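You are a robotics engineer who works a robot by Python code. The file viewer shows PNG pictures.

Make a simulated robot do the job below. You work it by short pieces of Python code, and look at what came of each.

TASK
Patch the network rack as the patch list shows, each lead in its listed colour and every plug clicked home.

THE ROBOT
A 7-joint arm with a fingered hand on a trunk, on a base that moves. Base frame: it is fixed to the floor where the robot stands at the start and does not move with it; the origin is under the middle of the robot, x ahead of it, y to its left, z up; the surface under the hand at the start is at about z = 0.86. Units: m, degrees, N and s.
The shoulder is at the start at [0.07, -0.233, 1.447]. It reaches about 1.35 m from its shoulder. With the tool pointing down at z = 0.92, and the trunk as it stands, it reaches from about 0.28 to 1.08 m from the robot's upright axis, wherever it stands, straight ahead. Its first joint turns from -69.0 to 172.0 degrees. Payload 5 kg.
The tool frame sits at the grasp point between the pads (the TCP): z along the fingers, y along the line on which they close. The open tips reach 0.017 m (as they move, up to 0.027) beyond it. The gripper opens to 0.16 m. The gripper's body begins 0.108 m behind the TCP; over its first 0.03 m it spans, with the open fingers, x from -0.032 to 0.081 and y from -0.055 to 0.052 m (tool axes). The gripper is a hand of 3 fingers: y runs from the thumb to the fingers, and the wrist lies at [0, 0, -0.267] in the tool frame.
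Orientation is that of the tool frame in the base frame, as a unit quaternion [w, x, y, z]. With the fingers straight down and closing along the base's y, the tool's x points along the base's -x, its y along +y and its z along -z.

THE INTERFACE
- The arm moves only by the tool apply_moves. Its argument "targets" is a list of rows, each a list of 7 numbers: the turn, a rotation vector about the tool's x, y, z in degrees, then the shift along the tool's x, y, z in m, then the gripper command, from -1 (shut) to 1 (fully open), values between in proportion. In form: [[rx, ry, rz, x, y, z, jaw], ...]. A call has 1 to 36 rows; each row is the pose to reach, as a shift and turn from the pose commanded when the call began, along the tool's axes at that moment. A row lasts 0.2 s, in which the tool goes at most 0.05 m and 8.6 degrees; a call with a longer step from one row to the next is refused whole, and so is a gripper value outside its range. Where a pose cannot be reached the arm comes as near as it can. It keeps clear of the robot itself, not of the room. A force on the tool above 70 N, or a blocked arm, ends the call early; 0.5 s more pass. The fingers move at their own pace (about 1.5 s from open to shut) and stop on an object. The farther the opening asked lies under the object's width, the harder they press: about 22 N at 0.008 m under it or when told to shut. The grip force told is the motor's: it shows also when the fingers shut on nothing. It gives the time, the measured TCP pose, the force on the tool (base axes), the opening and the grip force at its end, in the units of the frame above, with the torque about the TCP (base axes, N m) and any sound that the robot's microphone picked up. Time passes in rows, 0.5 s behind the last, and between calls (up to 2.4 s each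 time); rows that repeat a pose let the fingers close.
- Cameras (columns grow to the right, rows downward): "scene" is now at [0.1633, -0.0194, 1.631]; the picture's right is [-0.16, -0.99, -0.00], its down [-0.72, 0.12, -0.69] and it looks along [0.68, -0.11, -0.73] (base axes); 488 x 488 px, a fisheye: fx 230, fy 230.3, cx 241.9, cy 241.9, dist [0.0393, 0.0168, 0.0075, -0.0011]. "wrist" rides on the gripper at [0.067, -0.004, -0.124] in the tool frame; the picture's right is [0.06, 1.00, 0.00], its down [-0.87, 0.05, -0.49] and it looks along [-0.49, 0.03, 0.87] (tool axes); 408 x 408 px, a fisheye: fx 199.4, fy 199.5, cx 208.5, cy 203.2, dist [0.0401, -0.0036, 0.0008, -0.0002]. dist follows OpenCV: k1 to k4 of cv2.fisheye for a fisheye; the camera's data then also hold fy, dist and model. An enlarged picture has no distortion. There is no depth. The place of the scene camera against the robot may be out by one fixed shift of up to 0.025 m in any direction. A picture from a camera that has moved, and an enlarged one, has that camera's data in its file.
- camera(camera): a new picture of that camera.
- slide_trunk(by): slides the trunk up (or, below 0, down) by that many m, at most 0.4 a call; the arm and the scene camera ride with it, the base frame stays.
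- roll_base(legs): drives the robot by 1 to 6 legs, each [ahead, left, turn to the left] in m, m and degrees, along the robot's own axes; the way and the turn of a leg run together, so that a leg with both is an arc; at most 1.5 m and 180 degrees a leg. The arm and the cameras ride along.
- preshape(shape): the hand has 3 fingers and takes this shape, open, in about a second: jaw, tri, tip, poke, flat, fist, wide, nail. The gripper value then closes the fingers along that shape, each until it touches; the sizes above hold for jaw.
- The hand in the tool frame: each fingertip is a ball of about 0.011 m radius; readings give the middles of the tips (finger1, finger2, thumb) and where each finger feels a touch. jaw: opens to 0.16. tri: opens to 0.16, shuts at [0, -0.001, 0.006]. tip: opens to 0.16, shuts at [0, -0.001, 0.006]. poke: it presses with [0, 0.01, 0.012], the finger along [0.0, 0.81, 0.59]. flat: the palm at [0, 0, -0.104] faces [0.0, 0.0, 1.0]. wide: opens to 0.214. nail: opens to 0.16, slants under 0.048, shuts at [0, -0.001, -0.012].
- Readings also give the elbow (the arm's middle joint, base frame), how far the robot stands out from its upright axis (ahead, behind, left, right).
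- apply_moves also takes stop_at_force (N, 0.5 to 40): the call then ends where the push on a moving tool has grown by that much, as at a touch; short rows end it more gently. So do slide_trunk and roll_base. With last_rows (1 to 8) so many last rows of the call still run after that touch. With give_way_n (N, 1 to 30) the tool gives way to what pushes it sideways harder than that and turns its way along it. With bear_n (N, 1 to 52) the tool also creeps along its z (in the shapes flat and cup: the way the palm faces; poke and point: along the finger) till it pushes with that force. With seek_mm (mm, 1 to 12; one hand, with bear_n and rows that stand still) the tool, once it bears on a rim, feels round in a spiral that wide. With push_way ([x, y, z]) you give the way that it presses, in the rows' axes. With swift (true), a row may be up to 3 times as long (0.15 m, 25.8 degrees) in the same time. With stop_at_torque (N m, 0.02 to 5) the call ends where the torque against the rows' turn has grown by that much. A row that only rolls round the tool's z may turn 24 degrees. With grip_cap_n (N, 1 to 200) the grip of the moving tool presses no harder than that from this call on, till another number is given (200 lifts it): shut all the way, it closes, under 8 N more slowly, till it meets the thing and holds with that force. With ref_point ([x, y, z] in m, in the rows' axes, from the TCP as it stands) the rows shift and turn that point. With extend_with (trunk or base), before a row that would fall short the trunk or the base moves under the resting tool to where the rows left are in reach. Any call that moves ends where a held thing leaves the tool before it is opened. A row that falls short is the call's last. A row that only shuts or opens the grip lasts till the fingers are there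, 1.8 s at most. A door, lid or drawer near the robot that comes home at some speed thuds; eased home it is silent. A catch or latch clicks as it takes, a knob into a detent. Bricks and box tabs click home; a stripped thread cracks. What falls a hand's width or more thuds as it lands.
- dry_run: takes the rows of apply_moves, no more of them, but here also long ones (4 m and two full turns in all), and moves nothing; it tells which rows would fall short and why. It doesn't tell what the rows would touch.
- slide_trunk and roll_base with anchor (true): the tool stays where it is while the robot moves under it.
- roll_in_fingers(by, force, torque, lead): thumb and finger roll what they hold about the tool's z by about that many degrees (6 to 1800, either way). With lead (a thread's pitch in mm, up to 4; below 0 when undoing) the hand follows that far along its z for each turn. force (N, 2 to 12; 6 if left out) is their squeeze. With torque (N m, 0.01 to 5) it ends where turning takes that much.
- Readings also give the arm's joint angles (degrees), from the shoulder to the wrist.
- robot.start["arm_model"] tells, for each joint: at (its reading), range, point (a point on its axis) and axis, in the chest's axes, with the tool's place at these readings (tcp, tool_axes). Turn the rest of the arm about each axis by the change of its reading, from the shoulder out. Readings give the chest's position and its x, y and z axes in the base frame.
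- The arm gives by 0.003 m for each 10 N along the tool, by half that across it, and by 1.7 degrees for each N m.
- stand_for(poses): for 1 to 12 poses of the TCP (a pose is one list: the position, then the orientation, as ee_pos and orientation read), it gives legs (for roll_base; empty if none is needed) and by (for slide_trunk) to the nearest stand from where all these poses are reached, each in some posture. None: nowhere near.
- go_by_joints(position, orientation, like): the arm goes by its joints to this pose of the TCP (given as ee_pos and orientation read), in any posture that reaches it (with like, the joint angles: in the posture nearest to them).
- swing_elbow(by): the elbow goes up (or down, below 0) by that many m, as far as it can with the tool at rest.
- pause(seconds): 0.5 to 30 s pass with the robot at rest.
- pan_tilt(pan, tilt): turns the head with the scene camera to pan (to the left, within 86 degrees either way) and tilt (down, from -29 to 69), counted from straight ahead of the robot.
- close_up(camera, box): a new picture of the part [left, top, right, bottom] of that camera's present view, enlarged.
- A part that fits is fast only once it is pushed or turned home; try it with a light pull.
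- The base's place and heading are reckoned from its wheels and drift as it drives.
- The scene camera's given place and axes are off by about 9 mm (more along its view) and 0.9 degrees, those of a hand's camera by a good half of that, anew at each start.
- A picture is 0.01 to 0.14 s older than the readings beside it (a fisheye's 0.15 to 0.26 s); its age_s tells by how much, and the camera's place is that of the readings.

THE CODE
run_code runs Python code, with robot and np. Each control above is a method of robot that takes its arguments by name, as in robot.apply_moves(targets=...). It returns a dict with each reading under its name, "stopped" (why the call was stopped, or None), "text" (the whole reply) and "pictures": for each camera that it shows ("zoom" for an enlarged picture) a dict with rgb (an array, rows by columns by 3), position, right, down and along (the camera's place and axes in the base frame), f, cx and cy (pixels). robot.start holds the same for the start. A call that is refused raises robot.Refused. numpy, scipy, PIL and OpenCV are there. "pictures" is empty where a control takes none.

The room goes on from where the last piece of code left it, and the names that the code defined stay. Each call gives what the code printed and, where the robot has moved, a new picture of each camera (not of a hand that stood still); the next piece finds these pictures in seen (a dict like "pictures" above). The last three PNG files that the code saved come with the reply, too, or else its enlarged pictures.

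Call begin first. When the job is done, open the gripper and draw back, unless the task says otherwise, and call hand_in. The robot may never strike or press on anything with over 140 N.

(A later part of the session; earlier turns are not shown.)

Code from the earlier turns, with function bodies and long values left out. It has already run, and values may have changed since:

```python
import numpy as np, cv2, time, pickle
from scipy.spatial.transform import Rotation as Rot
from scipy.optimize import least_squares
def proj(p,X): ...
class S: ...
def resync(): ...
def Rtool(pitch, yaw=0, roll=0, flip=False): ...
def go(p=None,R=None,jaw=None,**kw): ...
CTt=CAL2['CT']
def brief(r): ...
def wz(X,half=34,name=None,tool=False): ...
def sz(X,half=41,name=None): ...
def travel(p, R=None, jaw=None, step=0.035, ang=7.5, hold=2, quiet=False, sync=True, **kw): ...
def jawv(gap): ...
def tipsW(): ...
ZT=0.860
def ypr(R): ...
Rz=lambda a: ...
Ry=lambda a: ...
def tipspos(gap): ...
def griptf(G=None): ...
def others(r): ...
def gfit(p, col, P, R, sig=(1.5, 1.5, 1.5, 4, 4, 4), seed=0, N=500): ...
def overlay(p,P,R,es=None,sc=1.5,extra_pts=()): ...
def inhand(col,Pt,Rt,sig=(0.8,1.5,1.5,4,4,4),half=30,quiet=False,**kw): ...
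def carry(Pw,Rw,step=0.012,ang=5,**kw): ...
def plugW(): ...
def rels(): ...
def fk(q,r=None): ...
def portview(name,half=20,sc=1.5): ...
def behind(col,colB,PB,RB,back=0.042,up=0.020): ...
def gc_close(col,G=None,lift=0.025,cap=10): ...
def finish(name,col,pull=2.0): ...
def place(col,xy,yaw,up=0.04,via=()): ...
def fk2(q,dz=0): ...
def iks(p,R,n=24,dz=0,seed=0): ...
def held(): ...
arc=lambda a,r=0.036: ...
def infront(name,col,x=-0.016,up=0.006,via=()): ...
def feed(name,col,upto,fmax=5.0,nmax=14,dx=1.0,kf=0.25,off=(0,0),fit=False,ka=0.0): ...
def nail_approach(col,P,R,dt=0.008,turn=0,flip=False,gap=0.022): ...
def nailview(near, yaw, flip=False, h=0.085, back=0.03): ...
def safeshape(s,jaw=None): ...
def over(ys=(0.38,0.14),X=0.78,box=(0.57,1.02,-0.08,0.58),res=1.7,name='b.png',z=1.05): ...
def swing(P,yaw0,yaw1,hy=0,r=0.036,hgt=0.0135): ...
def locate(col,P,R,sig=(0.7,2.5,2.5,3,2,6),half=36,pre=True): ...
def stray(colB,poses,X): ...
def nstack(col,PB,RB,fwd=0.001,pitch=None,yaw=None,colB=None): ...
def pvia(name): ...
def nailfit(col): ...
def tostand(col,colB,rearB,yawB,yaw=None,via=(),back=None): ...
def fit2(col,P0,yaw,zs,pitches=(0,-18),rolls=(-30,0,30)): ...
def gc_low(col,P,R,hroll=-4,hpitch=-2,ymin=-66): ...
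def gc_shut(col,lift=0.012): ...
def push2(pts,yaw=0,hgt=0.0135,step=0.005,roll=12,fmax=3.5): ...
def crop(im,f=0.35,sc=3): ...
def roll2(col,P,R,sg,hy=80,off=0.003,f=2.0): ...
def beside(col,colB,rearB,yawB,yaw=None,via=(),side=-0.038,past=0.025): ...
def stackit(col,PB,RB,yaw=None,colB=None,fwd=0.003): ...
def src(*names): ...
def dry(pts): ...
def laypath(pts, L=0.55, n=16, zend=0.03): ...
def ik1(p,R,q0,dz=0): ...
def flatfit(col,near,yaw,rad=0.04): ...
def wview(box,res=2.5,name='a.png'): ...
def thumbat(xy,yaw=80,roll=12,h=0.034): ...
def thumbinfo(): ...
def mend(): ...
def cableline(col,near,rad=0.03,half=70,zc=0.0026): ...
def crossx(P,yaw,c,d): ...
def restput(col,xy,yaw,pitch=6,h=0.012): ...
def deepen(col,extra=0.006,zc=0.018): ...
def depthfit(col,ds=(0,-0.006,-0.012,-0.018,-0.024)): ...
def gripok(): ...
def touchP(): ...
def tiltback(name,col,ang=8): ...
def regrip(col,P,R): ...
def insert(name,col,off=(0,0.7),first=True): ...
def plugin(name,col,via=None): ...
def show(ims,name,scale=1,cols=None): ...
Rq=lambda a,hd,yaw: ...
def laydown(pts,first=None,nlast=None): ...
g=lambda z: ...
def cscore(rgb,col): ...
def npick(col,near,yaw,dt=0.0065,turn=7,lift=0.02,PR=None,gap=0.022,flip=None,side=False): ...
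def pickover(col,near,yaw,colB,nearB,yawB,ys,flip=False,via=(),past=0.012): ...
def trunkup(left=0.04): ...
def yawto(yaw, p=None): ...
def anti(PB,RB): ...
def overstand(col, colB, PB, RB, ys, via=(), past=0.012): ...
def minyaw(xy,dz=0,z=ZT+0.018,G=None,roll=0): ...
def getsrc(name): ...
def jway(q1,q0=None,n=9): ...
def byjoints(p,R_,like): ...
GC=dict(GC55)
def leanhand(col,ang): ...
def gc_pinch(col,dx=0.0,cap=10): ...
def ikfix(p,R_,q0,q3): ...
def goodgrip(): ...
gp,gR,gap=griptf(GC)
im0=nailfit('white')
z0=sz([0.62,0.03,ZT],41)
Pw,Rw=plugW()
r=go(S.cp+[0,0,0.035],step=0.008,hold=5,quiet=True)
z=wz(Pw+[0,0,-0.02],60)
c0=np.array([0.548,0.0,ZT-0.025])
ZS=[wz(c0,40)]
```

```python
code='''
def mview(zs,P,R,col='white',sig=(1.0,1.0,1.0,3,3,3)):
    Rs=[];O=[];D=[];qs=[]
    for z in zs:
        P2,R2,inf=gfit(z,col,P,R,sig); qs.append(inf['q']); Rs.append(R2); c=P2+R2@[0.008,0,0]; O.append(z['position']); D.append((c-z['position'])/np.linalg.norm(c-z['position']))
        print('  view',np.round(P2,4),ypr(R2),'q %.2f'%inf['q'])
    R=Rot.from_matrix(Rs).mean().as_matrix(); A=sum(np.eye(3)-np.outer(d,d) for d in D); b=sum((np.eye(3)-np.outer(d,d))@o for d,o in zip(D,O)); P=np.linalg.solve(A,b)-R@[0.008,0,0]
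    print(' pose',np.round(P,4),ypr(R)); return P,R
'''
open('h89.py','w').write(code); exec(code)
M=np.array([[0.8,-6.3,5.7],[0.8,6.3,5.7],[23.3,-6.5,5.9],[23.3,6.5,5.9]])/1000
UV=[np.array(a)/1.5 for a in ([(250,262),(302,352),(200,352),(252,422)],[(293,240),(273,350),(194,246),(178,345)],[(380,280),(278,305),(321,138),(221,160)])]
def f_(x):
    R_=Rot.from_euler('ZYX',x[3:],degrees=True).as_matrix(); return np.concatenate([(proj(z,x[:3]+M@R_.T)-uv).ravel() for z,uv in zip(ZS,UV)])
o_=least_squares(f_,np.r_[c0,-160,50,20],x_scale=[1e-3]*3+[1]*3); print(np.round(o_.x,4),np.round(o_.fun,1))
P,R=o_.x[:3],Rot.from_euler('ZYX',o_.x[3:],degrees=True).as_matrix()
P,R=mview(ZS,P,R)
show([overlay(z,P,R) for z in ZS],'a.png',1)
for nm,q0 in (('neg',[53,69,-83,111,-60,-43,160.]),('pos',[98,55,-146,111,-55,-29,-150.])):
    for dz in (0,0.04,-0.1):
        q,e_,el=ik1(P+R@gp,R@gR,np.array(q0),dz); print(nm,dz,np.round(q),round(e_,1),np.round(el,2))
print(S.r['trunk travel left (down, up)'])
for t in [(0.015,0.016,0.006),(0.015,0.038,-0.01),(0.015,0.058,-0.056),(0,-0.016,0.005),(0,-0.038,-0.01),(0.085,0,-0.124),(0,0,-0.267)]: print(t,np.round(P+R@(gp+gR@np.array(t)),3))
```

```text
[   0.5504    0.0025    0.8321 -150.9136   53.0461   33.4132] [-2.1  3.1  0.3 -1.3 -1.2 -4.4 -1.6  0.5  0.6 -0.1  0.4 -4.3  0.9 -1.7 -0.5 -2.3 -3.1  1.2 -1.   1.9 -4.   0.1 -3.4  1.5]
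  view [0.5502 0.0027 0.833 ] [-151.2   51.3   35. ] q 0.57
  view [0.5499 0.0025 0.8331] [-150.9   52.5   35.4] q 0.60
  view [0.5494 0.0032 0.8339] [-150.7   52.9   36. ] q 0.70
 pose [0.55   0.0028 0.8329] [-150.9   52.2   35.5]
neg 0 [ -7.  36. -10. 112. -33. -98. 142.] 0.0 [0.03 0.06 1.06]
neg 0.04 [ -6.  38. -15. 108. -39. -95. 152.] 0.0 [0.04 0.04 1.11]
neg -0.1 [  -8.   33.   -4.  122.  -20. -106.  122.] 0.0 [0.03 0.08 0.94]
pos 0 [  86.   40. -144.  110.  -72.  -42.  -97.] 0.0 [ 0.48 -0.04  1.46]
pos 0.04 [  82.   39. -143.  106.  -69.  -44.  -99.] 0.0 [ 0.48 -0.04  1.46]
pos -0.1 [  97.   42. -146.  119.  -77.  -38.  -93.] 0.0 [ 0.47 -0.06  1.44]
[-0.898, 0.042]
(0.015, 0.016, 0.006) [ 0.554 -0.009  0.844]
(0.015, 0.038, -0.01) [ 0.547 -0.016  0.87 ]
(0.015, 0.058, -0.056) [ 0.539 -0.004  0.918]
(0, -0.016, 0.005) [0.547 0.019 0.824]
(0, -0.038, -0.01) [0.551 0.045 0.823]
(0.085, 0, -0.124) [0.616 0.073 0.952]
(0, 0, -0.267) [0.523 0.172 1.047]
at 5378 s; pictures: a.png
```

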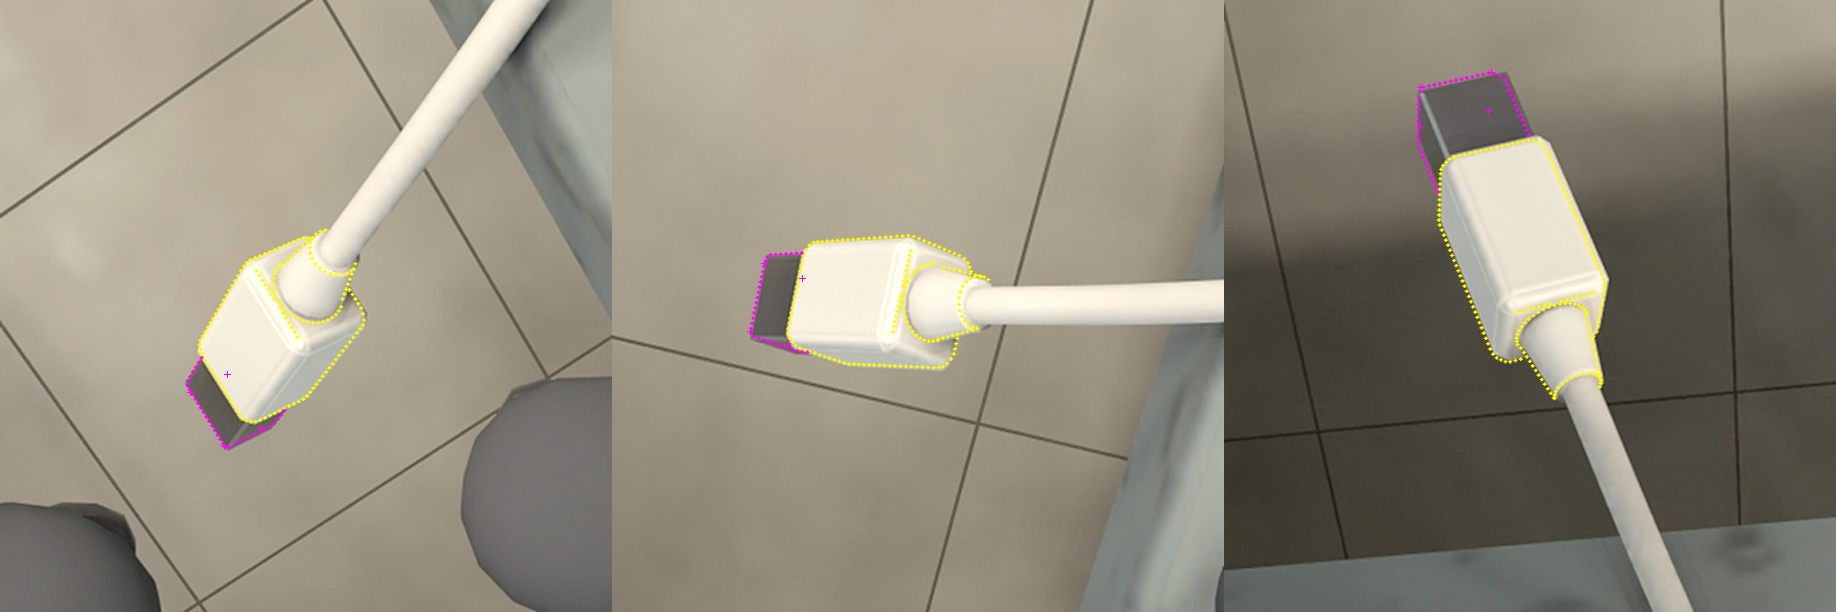

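```python
S.hang=(P.copy(),R.copy()); print(np.round(R[:,2],2))
travel([0.55,0.02,1.0],Rtool(0,yaw=20),jaw=jawv(0.045),quiet=True,hold=0)
travel([0.55,0.03,1.0],Rtool(0,yaw=100),quiet=True,hold=0)
travel([0.54,0.03,0.98],Rtool(0,yaw=165),quiet=True); print(S.r['joint angles'])
hv=lambda up,back=0: P+R@(gp+[-back,0,up])
dry([(hv(0.06)+[0,0,0.04],R@gR),(hv(0.05),R@gR),(hv(0.026),R@gR),(hv(0.0),R@gR)])
travel(hv(0.06)+[0,0,0.04],R@gR,quiet=True,hold=0); travel(hv(0.05),R@gR,step=0.015,quiet=True,hold=3); print(S.r['joint angles'],S.elbow)
z1=wz(P+R@[0.012,0,0],30)
show([overlay(z1,P,R)],'a.png',1.2)
```

```text
[-0.84  0.19  0.5 ]
[83.1, 73.4, -107.9, 116.5, -68.9, -12.9, -134.1]
every row is in reach
fingertips at the last pose, as now bent (base frame): [[0.496, -0.159, 0.854], [0.47, -0.147, 0.848], [0.513, -0.106, 0.812]]
[81.5, 44.5, -138.3, 114.8, -80.4, -48.1, -91.1] [ 0.4494 -0.0635  1.4467]
at 5392 s; pictures: scene, wrist, a.png
```

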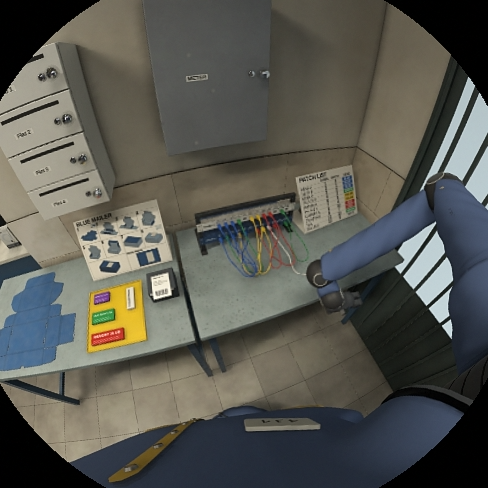

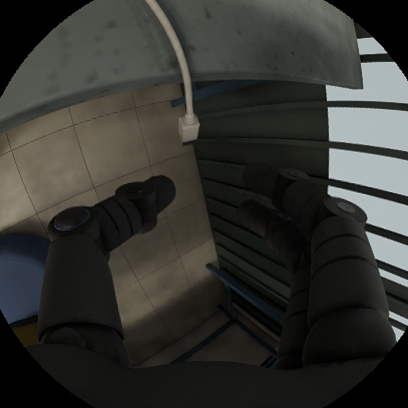

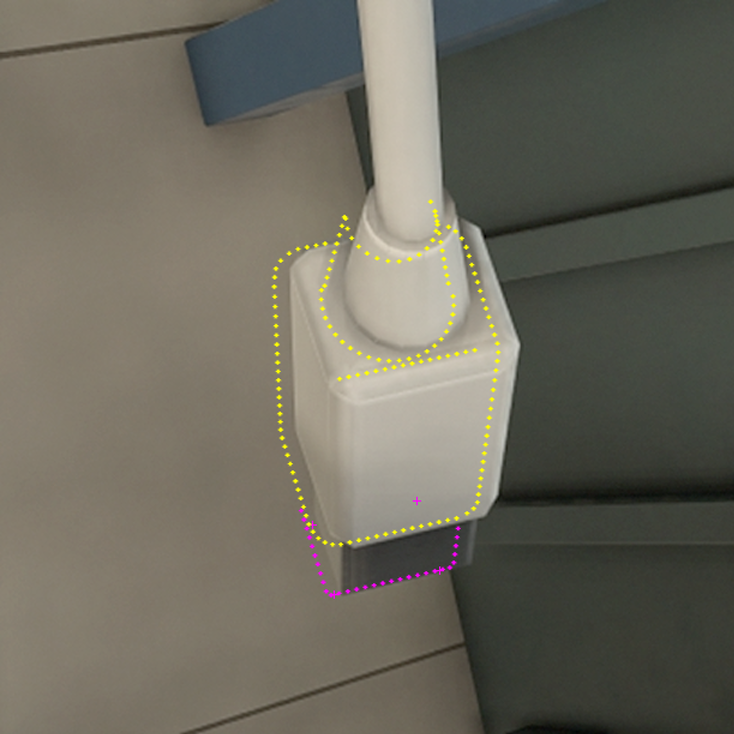

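```python
zs=[z1]
for a,up in ((20,0.05),(35,0.05)):
    Q=R@Ry(a)@R.T; travel(P+Q@(R@(gp+[-0.005,0,up])),Q@R@gR,step=0.015,quiet=True,hold=3); zs.append(wz(P+R@[0.012,0,0],32))
print(S.r['joint angles'],[np.round(R.T@(z['position']-P),3) for z in zs])
P1,R1=mview(zs,P,R,sig=(1.0,1.8,1.8,3,3,3)); P1,R1=mview(zs,P1,R1,sig=(0.7,0.8,0.8,2,2,2)); print(np.round(R.T@(P1-P)*1000,1))
show([overlay(z,P1,R1) for z in zs],'a.png',1)
```

```text
[79.1, 57.0, -145.9, 120.2, -28.6, -79.3, -132.6] [array([-0.134, -0.028,  0.081]), array([-0.105, -0.031,  0.121]), array([-0.101, -0.031,  0.126])]
  view [0.5499 0.0027 0.8354] [-150.3   52.2   34.8] q 0.62
  view [0.5496 0.0042 0.8329] [-151.    52.    33.4] q 0.68
  view [0.5504 0.0029 0.8339] [-151.9   51.8   32.8] q 0.71
 pose [0.5499 0.0032 0.834 ] [-151.1   52.    33.6]
  view [0.5499 0.0027 0.8354] [-150.3   52.2   34.7] q 0.62
  view [0.5495 0.0044 0.8333] [-150.8   52.1   33.4] q 0.68
  view [0.5502 0.0031 0.8342] [-151.7   51.9   32.9] q 0.71
 pose [0.5499 0.0032 0.834 ] [-151.    52.1   33.7]
[-1.  -0.1  0.7]
at 5395 s; pictures: scene, wrist, a.png
```

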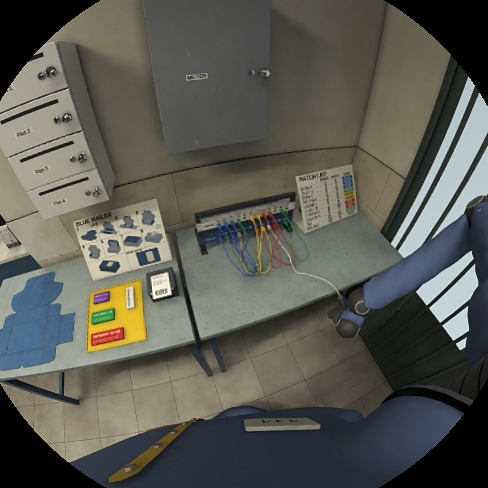

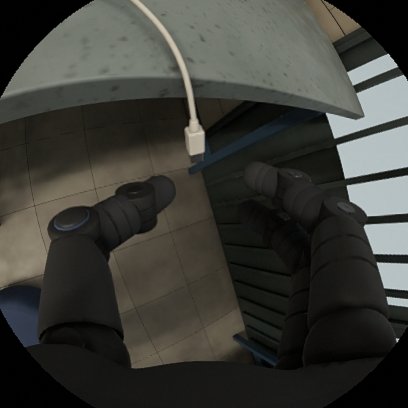

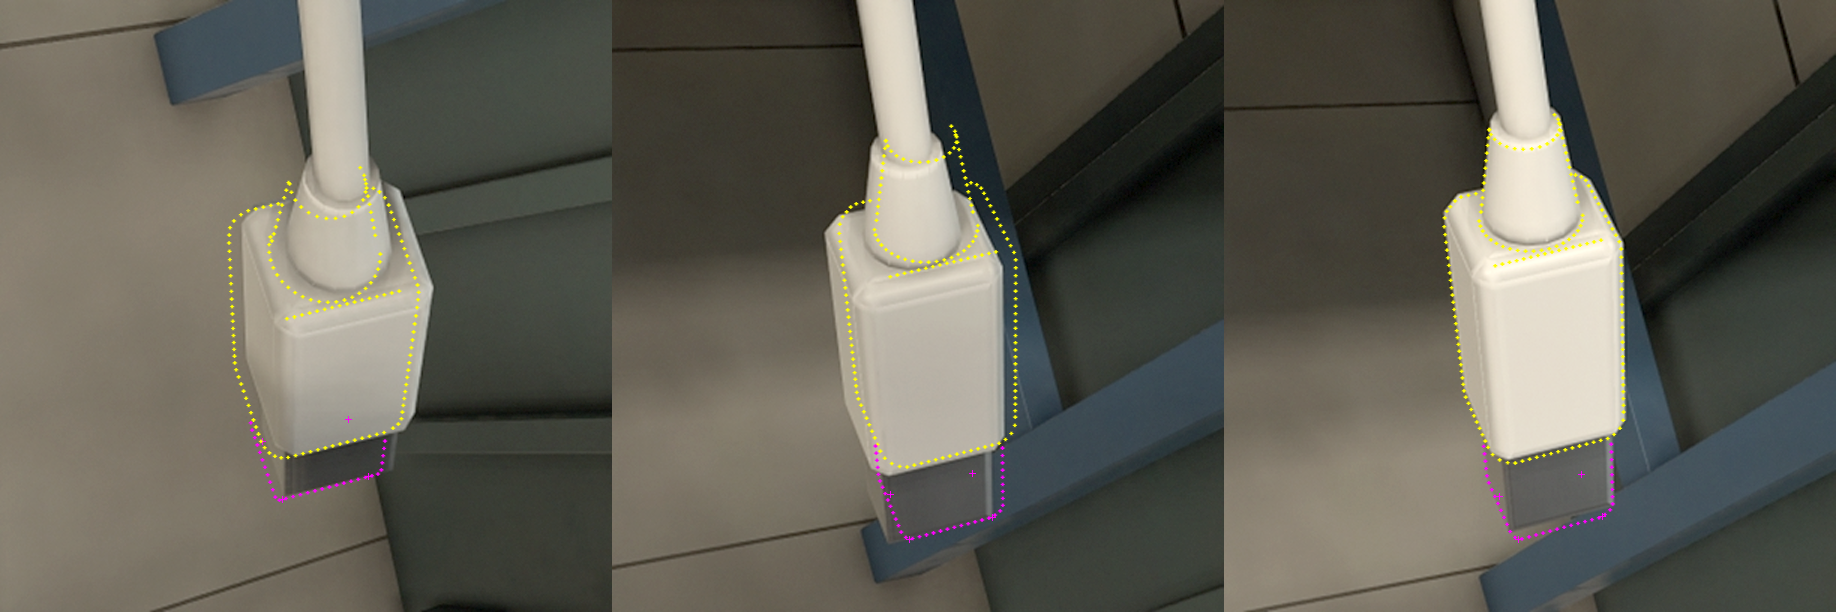

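```python
Pm=(P+P1)/2; Rm=R1; resync()
hv=lambda up,P_=None: (Pm if P_ is None else P_)+Rm@(gp+[0,0,up])
travel(hv(0.055),Rm@gR,step=0.012,ang=4,jaw=jawv(0.04),quiet=True); print(S.r['joint angles'],np.degrees(Rot.from_matrix(S.R.T@Rm@gR).magnitude()))
travel(hv(0.026),Rm@gR,step=0.008,quiet=True,hold=3)
Pt,Rt,im,z=inhand('white',S.R.T@(Pm-S.p),S.R.T@Rm,sig=(0.3,2,2,3,3,3))
Ph=S.p+S.R@Pt; cam=S.p+S.R@CTt; ax=Rm[:,0]; Ph=cam+(Ph-cam)*((Pm-cam)@ax)/((Ph-cam)@ax); print('shift',np.round(Rm.T@(Ph-Pm)*1000,1))
resync(); go(hv(0.014,Ph),Rm@gR,jaw=jawv(gap+0.011),hold=3,step=0.006,quiet=True)
Pt,Rt,im1,z=inhand('white',S.R.T@(Ph-S.p),S.R.T@Rm,sig=(0.3,2,2,3,3,3)); S.Pt,S.Rt=Pt,Rt
print(brief(S.r),rels(),S.r['joint angles'])
show([im,im1],'a.png',1.2)
```

```text
[77.0, 50.1, -129.2, 115.5, -84.3, -50.7, -96.8] 0.28223477818091436
plug W [0.5518 0.0024 0.8335] ypr [-152.6   51.7   32.7] q 0.59 n 173 
 tips in plug [[-7.8, 26.7, 31.0], [11.1, 21.7, 53.3], [6.5, -35.1, 21.5]]
shift [ 0.   0.8 -2. ]
plug W [0.5502 0.0027 0.8328] ypr [-153.5   51.2   33.1] q 0.59 n 169 
 tips in plug [[-6.0, 17.8, 14.0], [13.9, 14.7, 37.3], [5.5, -23.2, 14.2]]
p=[0.5304 0.0114 0.8429] F=[-0.3 -0.  -0.4] M=[-0.04 -0.01  0.01] gap=0.0221 g=2.9 elbY=-0.08 stop=None [None, None, None] [78.7, 47.0, -131.8, 110.4, -78.4, -48.1, -101.7]
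at 5402 s; pictures: scene, wrist, a.png
```

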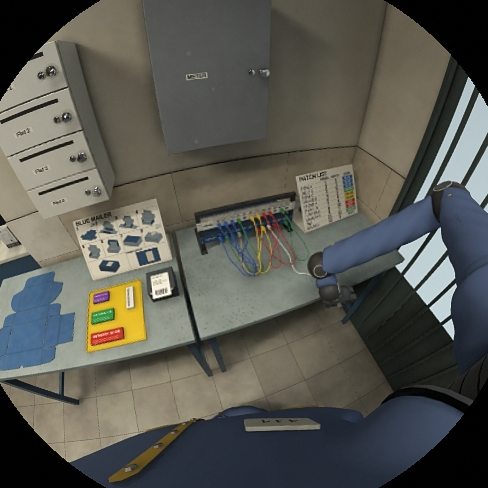

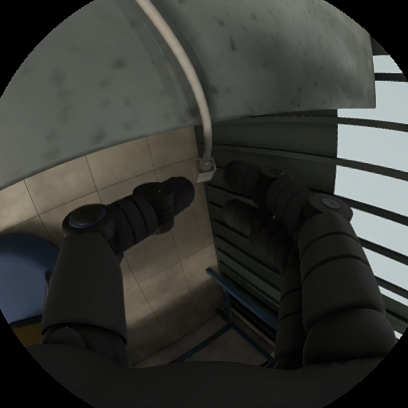

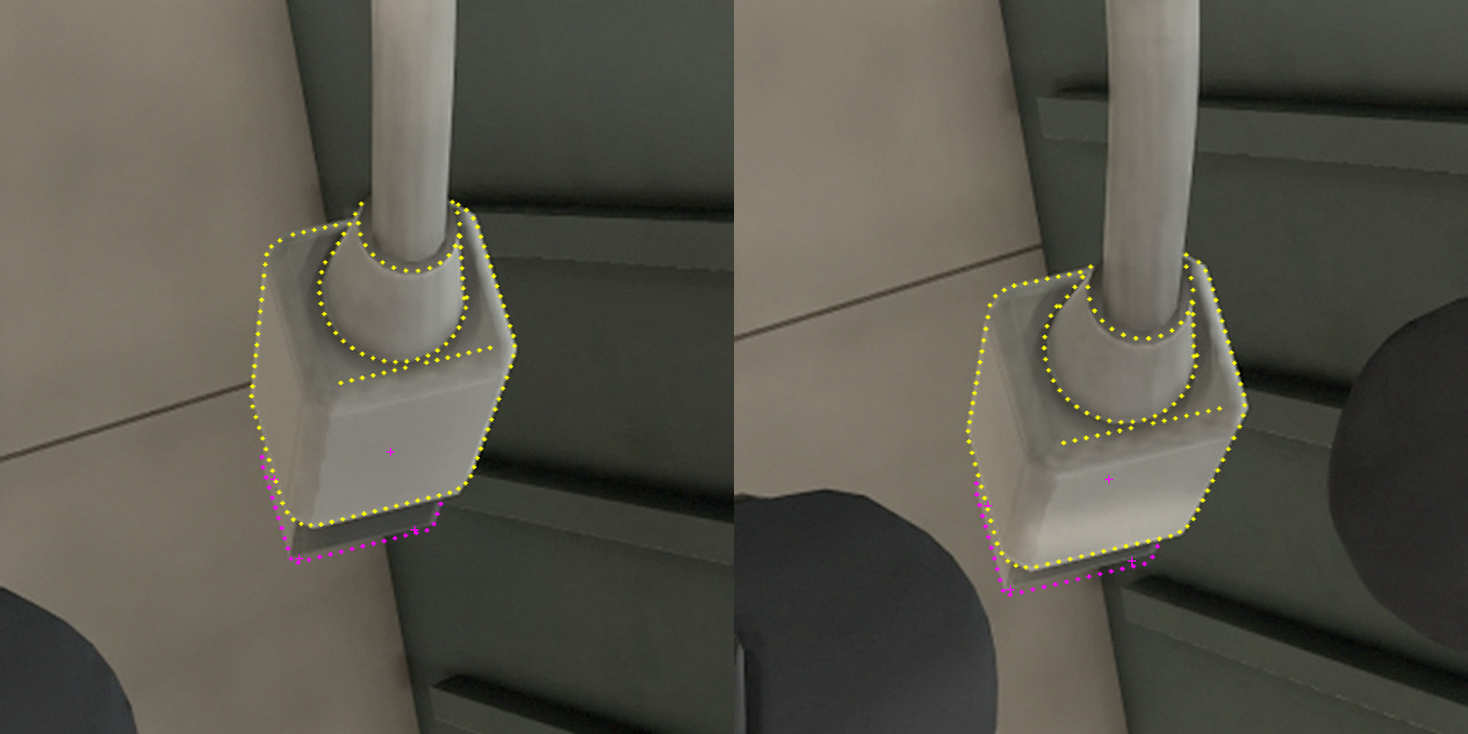

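```python
Pw,Rw=plugW(); Rh=Rot.from_matrix([Rw,Rm]).mean().as_matrix()
resync(); go(Pw+Rh@(gp+[0.001,0,0.003]),Rh@gR,jaw=jawv(gap+0.009),hold=3,step=0.004,quiet=True)
S.Pt,S.Rt,im1,z=inhand('white',S.R.T@(Pw-S.p),S.R.T@Rw,sig=(0.3,2,2,3,3,3)); print(brief(S.r),rels())
Pw,Rw=plugW(); want=tipspos(gap+0.009)@gR.T+gp+[0.001,0,0]; d=((want-(S.tips-S.Pt)@S.Rt)[[0,2]]).mean(0); print('mend',np.round(d*1000,1))
go(S.cp+Rw@np.clip(d,-0.005,0.005)*0.85,hold=3,quiet=True)
S.Pt,S.Rt,im1,z=inhand('white',S.R.T@(Pw-S.p),S.R.T@Rw,sig=(0.3,1.5,1.5,2,2,2)); print(brief(S.r),rels())
im2=gc_pinch('white',dx=0.001)
r=go(hold=2,quiet=True); goodgrip(); print(brief(r))
show([im1,im2],'a.png',1.2)
```

```text
plug W [0.5496 0.0027 0.8333] ypr [-152.7   51.5   33.9] q 0.60 n 160 
 tips in plug [[-7.4, 17.8, 3.7], [11.7, 13.8, 25.8], [5.1, -22.2, 2.4]]
p=[0.5395 0.009  0.8394] F=[ 0.2 -0.3  0. ] M=[-0.04  0.01 -0.02] gap=0.0168 g=0.1 elbY=-0.07 stop=None [None, None, None]
mend [ 0.4 -0.  -2.7]
plug W [0.5516 0.002  0.8332] ypr [-152.9   51.3   34.1] q 0.60 n 165 
 tips in plug [[-6.2, 17.5, 0.8], [13.0, 13.7, 22.8], [6.3, -22.5, -0.4]]
p=[0.5432 0.0077 0.8368] F=[-0.  -0.2  0.6] M=[-0.02  0.02  0.  ] gap=0.0168 g=0.1 elbY=-0.07 stop=None [None, None, None]
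 before [[-7.6, 17.7, 1.3], [11.6, 14.0, 23.3], [4.9, -22.2, 0.3]]
 shut p=[0.5427 0.0093 0.8382] F=[ 0.2 -0.   0. ] M=[-0.02  0.01  0.01] gap=0.0000 g=10.0 elbY=-0.07 stop=None [[-4.9, -6.0, -0.7], [6.0, -3.1, 8.4], [3.3, 8.2, 2.5]]
plug W [0.5507 0.0026 0.8335] ypr [-147.8   48.4   27.6] q 0.57 n 57 
 tips in plug [[-5.7, 11.3, 0.2], [11.1, -9.0, 18.4], [2.3, -15.8, 1.3]]
 touch [[-3.0, 4.0, 1.0], [13.9, -6.8, 8.2], [1.9, -6.7, 1.6]]
 good grip False [[-6.0, 12.1, 1.2], [11.5, -7.7, 18.9], [3.1, -14.3, 0.5]] [[-4.1, -6.3, 0.8], [6.3, -4.7, 6.9], [2.8, 6.6, 1.2]]
p=[0.5426 0.0093 0.8382] F=[-0.4  0.1  0.3] M=[-0.04  0.03  0.01] gap=0.0000 g=6.8 elbY=-0.07 stop=None
at 5408 s; pictures: scene, wrist, a.png
```

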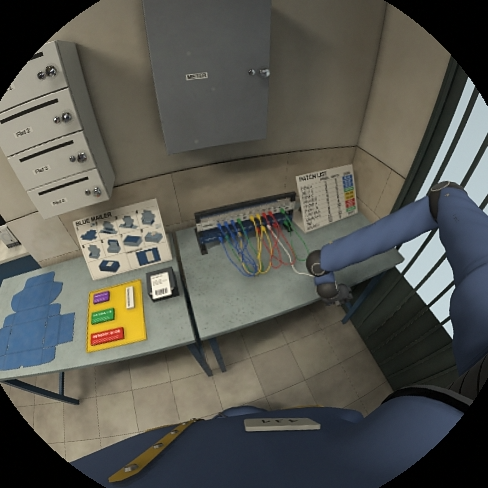

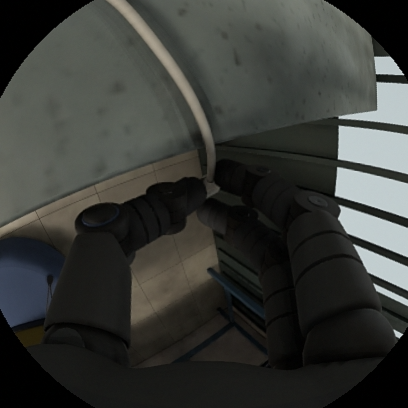

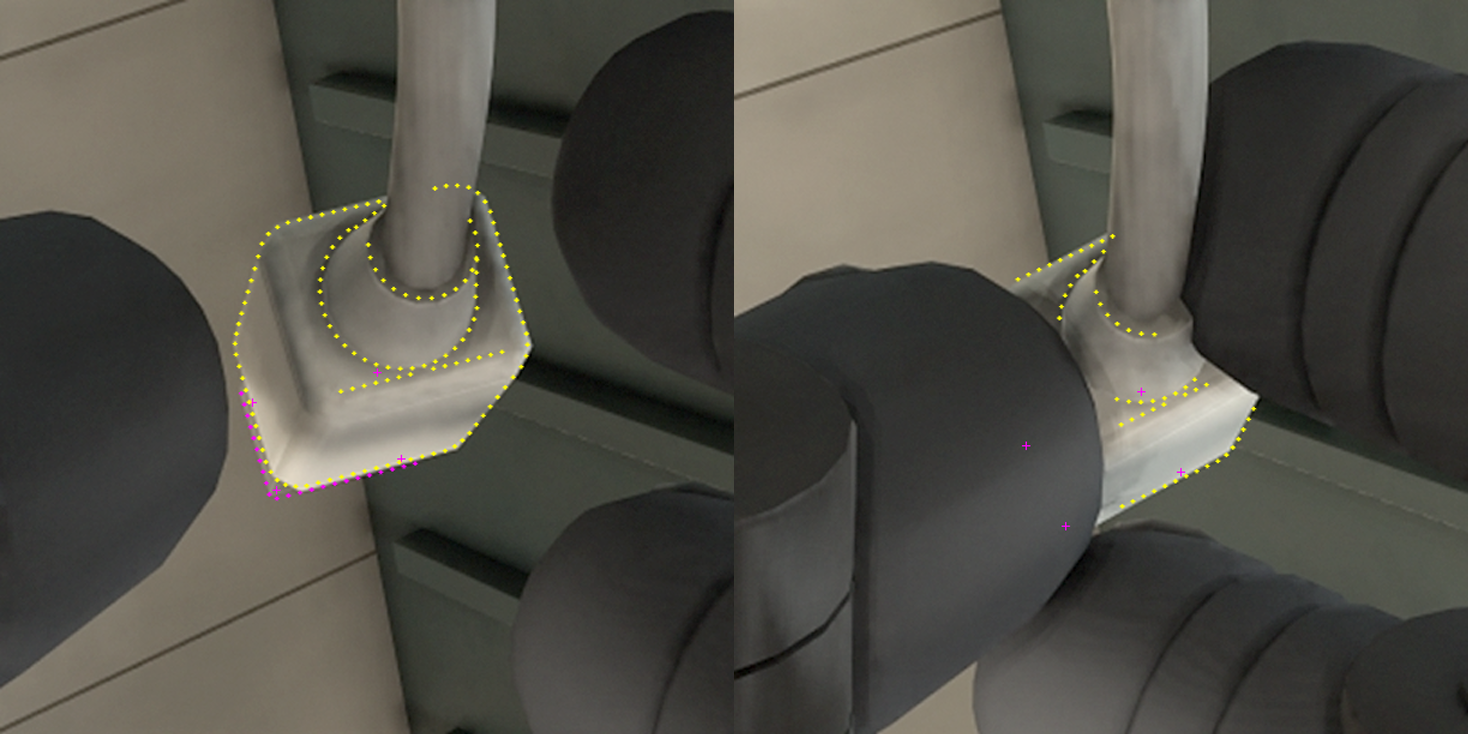

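```python
ims=[]
for i in range(2):
    r=go(hold=5,quiet=True); S.Pt,S.Rt,im,z=inhand('white',S.Pt,S.Rt,sig=(0.5,1.5,1.5,3,3,3)); print(brief(r),rels(),touchP()); ims.append(im)
show(ims,'a.png',1.2)
```

```text
plug W [0.5505 0.0024 0.8338] ypr [-147.2   48.7   24.6] q 0.58 n 60 
 tips in plug [[-5.9, 11.9, 1.5], [11.2, -9.2, 17.8], [1.7, -15.9, 0.6]]
p=[0.5427 0.0093 0.8382] F=[-0.2 -0.1  0.1] M=[-0.03  0.02  0.04] gap=0.0000 g=7.1 elbY=-0.07 stop=None [[-4.4, -7.3, 0.6], [5.9, -4.6, 6.0], [2.5, 7.4, 3.2]] [[-2.5, 4.2, 0.2], [12.3, -8.6, 8.3], [2.4, -7.5, 1.3]]
plug W [0.5504 0.0024 0.8337] ypr [-147.1   48.6   24.1] q 0.57 n 58 
 tips in plug [[-6.0, 11.9, 1.7], [11.1, -9.4, 17.7], [1.6, -16.0, 0.5]]
p=[0.5427 0.0093 0.8382] F=[ 0.2 -0.1  0. ] M=[-0.    0.01  0.01] gap=0.0000 g=7.0 elbY=-0.07 stop=None [[-4.1, -7.6, 0.5], [5.8, -5.1, 6.6], [3.4, 7.5, 3.6]] [[-2.9, 4.0, 0.0], [12.7, -9.0, 7.7], [2.0, -7.0, 0.5]]
at 5410 s; pictures: scene, wrist, a.png
```

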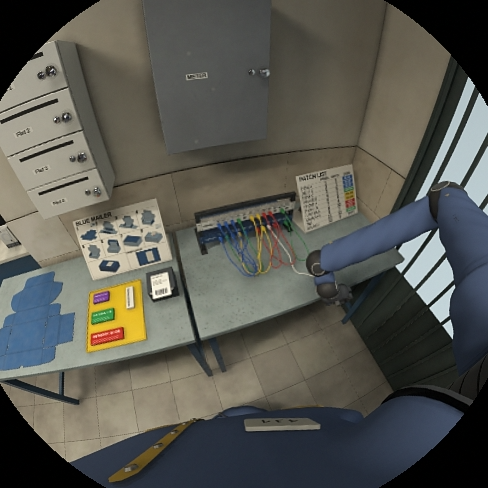

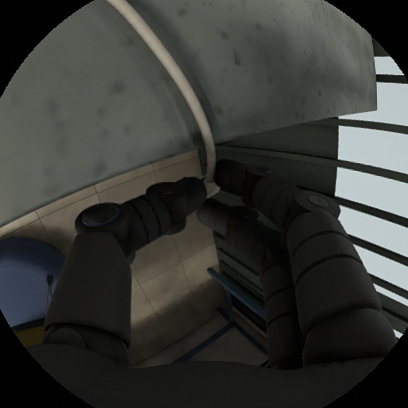

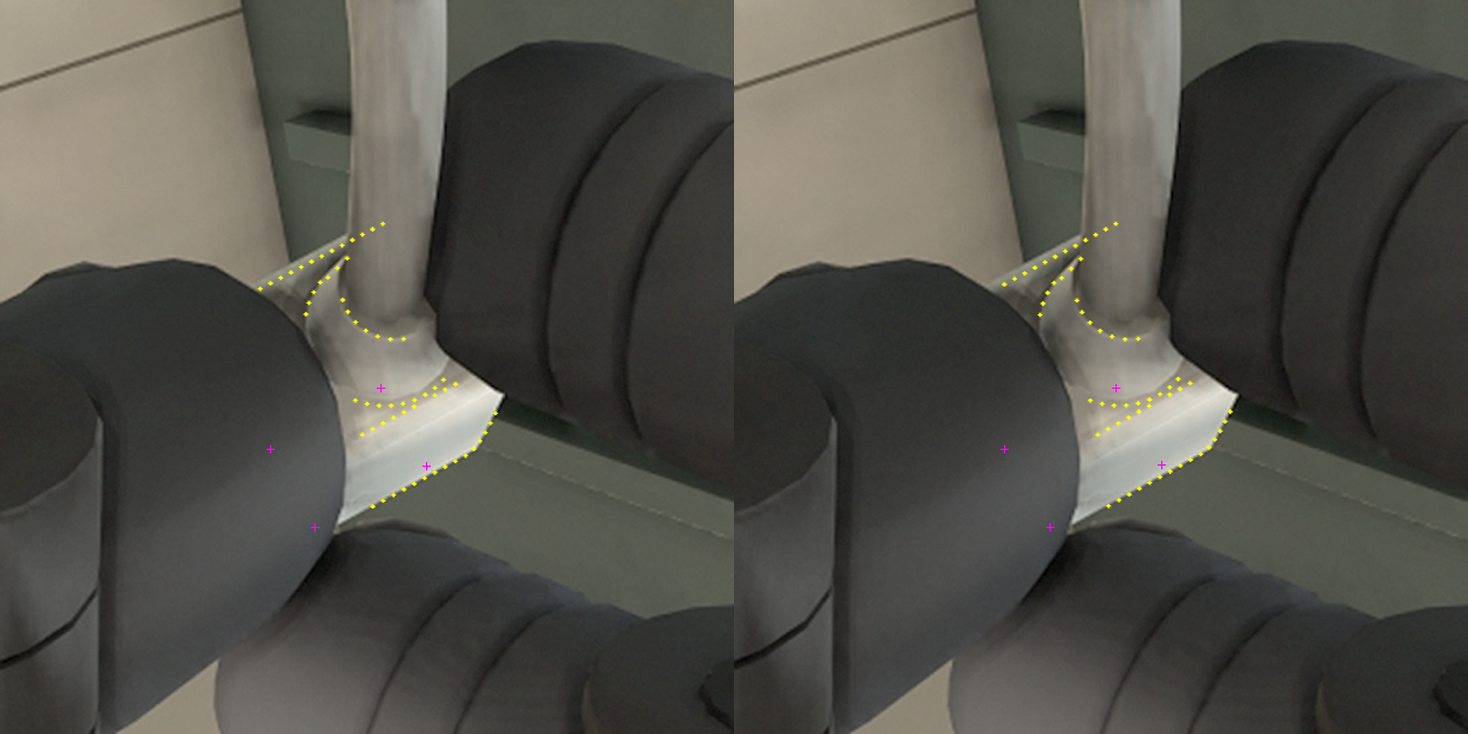

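```python
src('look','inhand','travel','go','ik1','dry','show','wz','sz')
print(plugW()[0], ypr(plugW()[1]), goodgrip())
```

```text
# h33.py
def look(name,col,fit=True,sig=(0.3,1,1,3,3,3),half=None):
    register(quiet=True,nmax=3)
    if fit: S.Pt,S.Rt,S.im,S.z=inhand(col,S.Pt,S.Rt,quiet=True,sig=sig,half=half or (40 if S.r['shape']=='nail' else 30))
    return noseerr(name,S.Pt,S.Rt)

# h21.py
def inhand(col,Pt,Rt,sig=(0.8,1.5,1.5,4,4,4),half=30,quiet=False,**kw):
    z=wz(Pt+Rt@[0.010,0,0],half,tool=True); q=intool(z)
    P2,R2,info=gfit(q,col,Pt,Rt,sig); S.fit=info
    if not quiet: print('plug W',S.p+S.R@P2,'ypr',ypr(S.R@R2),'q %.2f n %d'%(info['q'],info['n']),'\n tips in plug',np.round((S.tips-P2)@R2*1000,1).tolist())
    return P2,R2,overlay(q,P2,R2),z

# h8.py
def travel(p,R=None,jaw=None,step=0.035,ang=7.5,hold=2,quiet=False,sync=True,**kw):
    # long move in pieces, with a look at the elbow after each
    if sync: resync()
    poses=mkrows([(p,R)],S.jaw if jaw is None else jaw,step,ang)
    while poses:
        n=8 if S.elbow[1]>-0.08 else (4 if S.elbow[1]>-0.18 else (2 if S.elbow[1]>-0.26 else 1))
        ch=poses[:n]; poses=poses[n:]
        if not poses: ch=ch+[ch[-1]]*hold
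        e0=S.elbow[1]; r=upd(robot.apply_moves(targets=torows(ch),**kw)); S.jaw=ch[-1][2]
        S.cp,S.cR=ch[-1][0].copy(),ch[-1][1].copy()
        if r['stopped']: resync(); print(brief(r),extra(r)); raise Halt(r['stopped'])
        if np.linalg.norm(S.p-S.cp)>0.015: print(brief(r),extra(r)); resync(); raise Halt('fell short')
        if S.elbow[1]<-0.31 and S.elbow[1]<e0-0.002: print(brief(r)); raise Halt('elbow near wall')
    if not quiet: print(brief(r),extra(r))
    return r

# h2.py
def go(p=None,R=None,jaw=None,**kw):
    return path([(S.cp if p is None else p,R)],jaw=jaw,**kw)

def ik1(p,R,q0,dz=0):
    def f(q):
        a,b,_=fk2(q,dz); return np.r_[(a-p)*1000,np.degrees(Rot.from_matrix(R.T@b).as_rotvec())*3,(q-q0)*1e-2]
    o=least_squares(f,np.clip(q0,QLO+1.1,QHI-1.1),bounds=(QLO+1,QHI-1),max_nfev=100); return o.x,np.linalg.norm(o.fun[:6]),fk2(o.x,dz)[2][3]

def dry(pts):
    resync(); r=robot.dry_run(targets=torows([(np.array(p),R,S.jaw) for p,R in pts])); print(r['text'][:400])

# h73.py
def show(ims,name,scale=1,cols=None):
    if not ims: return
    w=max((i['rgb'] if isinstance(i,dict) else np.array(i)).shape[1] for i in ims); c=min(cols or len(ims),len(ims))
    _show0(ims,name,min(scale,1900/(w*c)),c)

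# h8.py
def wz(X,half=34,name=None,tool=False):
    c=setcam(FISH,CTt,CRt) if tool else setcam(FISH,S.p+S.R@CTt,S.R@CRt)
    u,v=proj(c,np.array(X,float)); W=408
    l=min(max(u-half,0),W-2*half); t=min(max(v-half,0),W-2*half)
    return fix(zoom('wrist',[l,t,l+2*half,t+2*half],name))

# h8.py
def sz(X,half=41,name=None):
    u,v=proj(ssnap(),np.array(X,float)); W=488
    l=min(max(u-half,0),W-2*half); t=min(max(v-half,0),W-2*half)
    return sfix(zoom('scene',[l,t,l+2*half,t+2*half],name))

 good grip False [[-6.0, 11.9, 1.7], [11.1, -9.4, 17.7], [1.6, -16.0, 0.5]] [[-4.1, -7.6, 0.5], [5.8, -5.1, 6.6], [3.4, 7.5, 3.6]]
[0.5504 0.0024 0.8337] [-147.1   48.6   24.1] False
at 5410 s; pictures: none, as the robot has not moved
```

```python
S.Pt,S.Rt,im,z=inhand('white',S.Pt,S.Rt,sig=(0.3,1,1,3,3,3))
w=robot.camera(camera='wrist')['pictures']['wrist']
s=robot.camera(camera='scene')['pictures']['scene']
show([im],'a.png'); show([w,s],'b.png',scale=2)
print(touchP()); print(GC)
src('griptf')
```

```text
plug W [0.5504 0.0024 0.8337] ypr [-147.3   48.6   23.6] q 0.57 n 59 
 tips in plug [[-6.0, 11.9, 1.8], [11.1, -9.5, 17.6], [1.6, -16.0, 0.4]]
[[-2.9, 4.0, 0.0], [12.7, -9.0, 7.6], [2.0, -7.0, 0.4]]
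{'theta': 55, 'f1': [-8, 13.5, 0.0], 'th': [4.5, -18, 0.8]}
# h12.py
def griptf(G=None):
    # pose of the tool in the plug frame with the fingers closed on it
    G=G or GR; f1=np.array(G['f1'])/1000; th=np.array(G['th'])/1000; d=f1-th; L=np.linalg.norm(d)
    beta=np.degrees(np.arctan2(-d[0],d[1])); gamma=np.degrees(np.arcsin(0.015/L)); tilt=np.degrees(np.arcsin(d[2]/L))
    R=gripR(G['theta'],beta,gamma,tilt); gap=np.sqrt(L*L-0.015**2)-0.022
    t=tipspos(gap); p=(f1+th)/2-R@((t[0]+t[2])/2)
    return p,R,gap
at 5410 s; pictures: a.png, b.png
```

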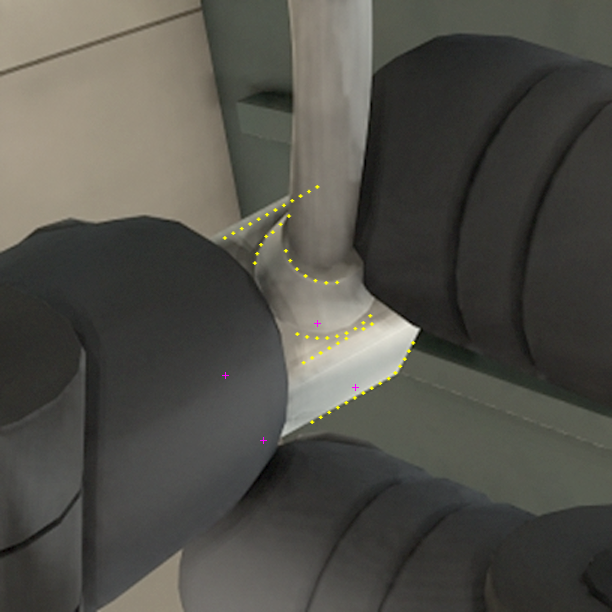

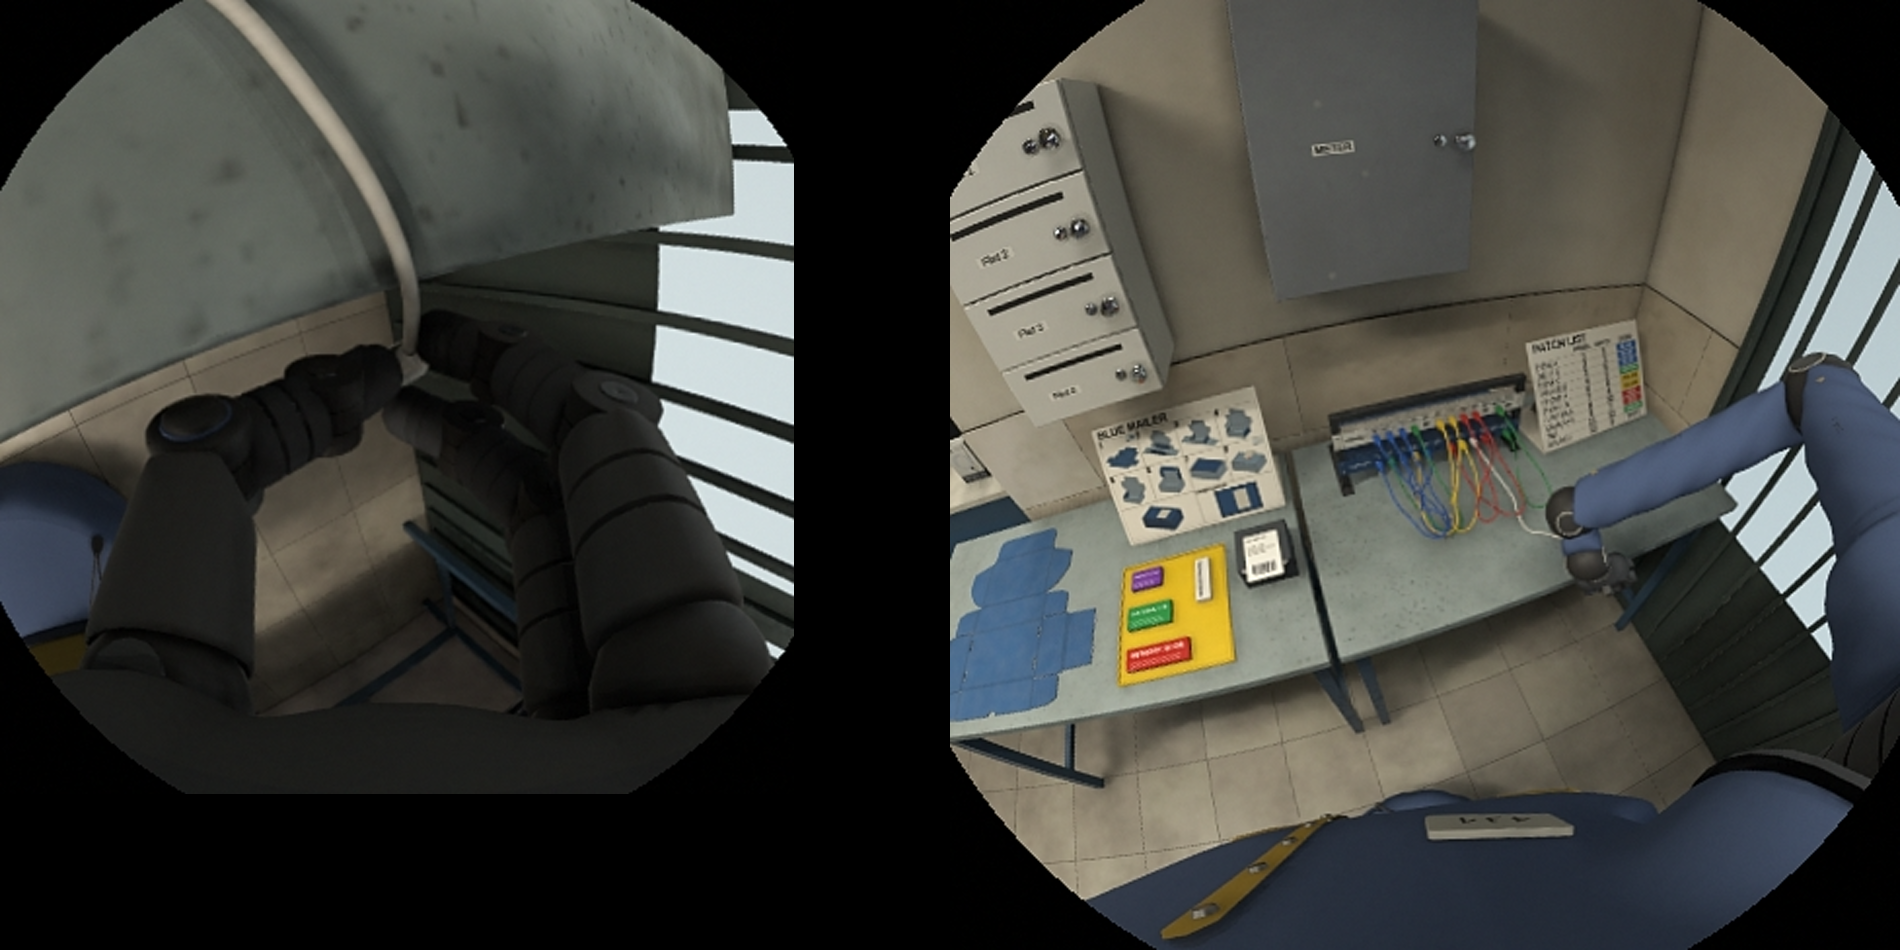

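```python
gp,gR,gap=griptf(GC); print(gap)
Pw,Rw=plugW()
r=go(jaw=jawv(gap+0.009),hold=5,quiet=True); print(brief(r),rels())
S.Pt,S.Rt,im,z=inhand('white',S.R.T@(Pw-S.p),S.R.T@Rw,sig=(0.7,2.5,2.5,6,6,6))
show([im],'a.png')
want=tipspos(gap+0.009)@gR.T+gp; print(np.round(want*1000,1).tolist())
print(ypr((S.R@S.Rt).T@S.R@gR.T))
```

```text
0.008399671050851858
p=[0.5427 0.0093 0.8382] F=[-0.1 -0.1 -0.1] M=[0.01 0.02 0.06] gap=0.0168 g=0.0 elbY=-0.07 stop=None [None, None, None]
plug W [0.5509 0.0037 0.8334] ypr [-151.5   51.1   32.9] q 0.57 n 153 
 tips in plug [[-8.3, 19.4, 3.0], [12.5, 12.7, 23.6], [4.9, -22.0, -0.1]]
[[-8.1, 17.9, 1.2], [11.0, 11.7, 23.6], [4.6, -22.4, -0.4]]
[-0.4  0.3  0.9]
at 5412 s; pictures: scene, wrist, a.png
```

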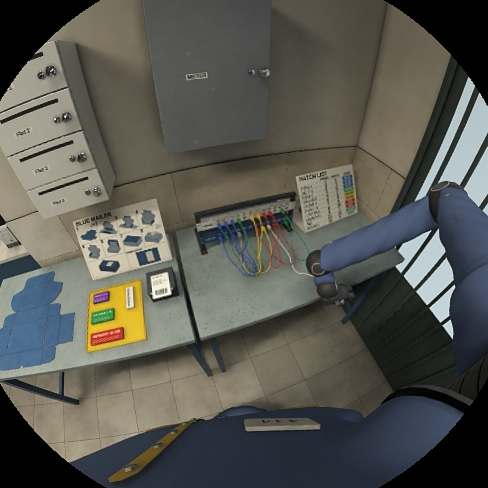

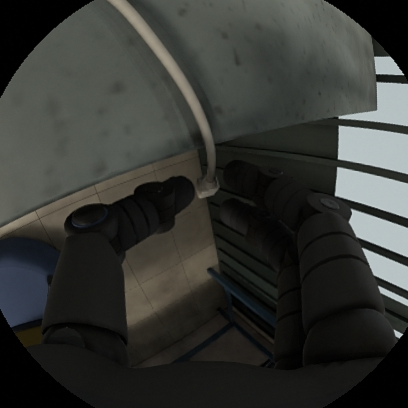

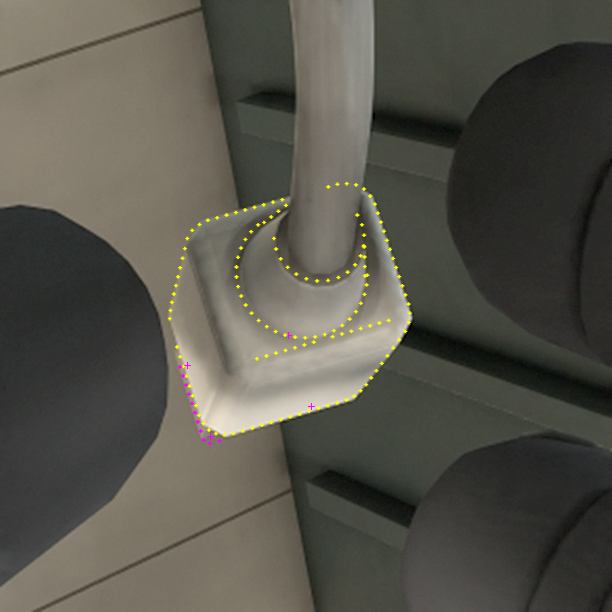

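```python
im1=gc_pinch('white',dx=0.002)
r=go(hold=4,quiet=True); print(brief(r),rels())
S.Pt,S.Rt,im2,z=inhand('white',S.Pt,S.Rt,sig=(0.3,1,1,3,3,3)); goodgrip()
show([im1,im2],'a.png')
```

```text
before [[-7.0, 18.0, 2.1], [13.6, 11.6, 22.9], [6.2, -23.5, -0.3]]
 shut p=[0.543  0.0086 0.8371] F=[ 0.1  0.1 -0. ] M=[0.   0.03 0.01] gap=0.0023 g=7.5 elbY=-0.07 stop=None [[-5.5, -7.9, 1.0], None, [2.5, 8.7, 4.5]]
plug W [0.551  0.0007 0.8351] ypr [-150.5   48.8   25.5] q 0.55 n 71 
 tips in plug [[-4.3, 12.1, 1.2], [12.3, -7.4, 18.7], [3.8, -17.5, 0.1]]
 touch [[0.5, 3.6, 0.5], None, [5.2, -7.5, 0.2]]
p=[0.5431 0.0086 0.8371] F=[-0.1  0.1 -0.1] M=[-0.03  0.    0.02] gap=0.0022 g=8.5 elbY=-0.07 stop=None [[-4.3, -7.1, 1.2], [6.1, -4.1, 11.8], [3.8, 8.2, 3.5]]
plug W [0.5512 0.0008 0.8351] ypr [-151.    49.1   23.5] q 0.57 n 70 
 tips in plug [[-4.3, 12.0, 1.6], [12.4, -7.8, 18.6], [4.9, -16.3, 0.0]]
 good grip True [[-4.3, 12.0, 1.6], [12.4, -7.8, 18.6], [4.9, -16.3, 0.0]] [[-4.3, -7.1, 1.2], [6.1, -4.1, 11.8], [3.8, 8.2, 3.5]]
at 5417 s; pictures: scene, wrist, a.png
```

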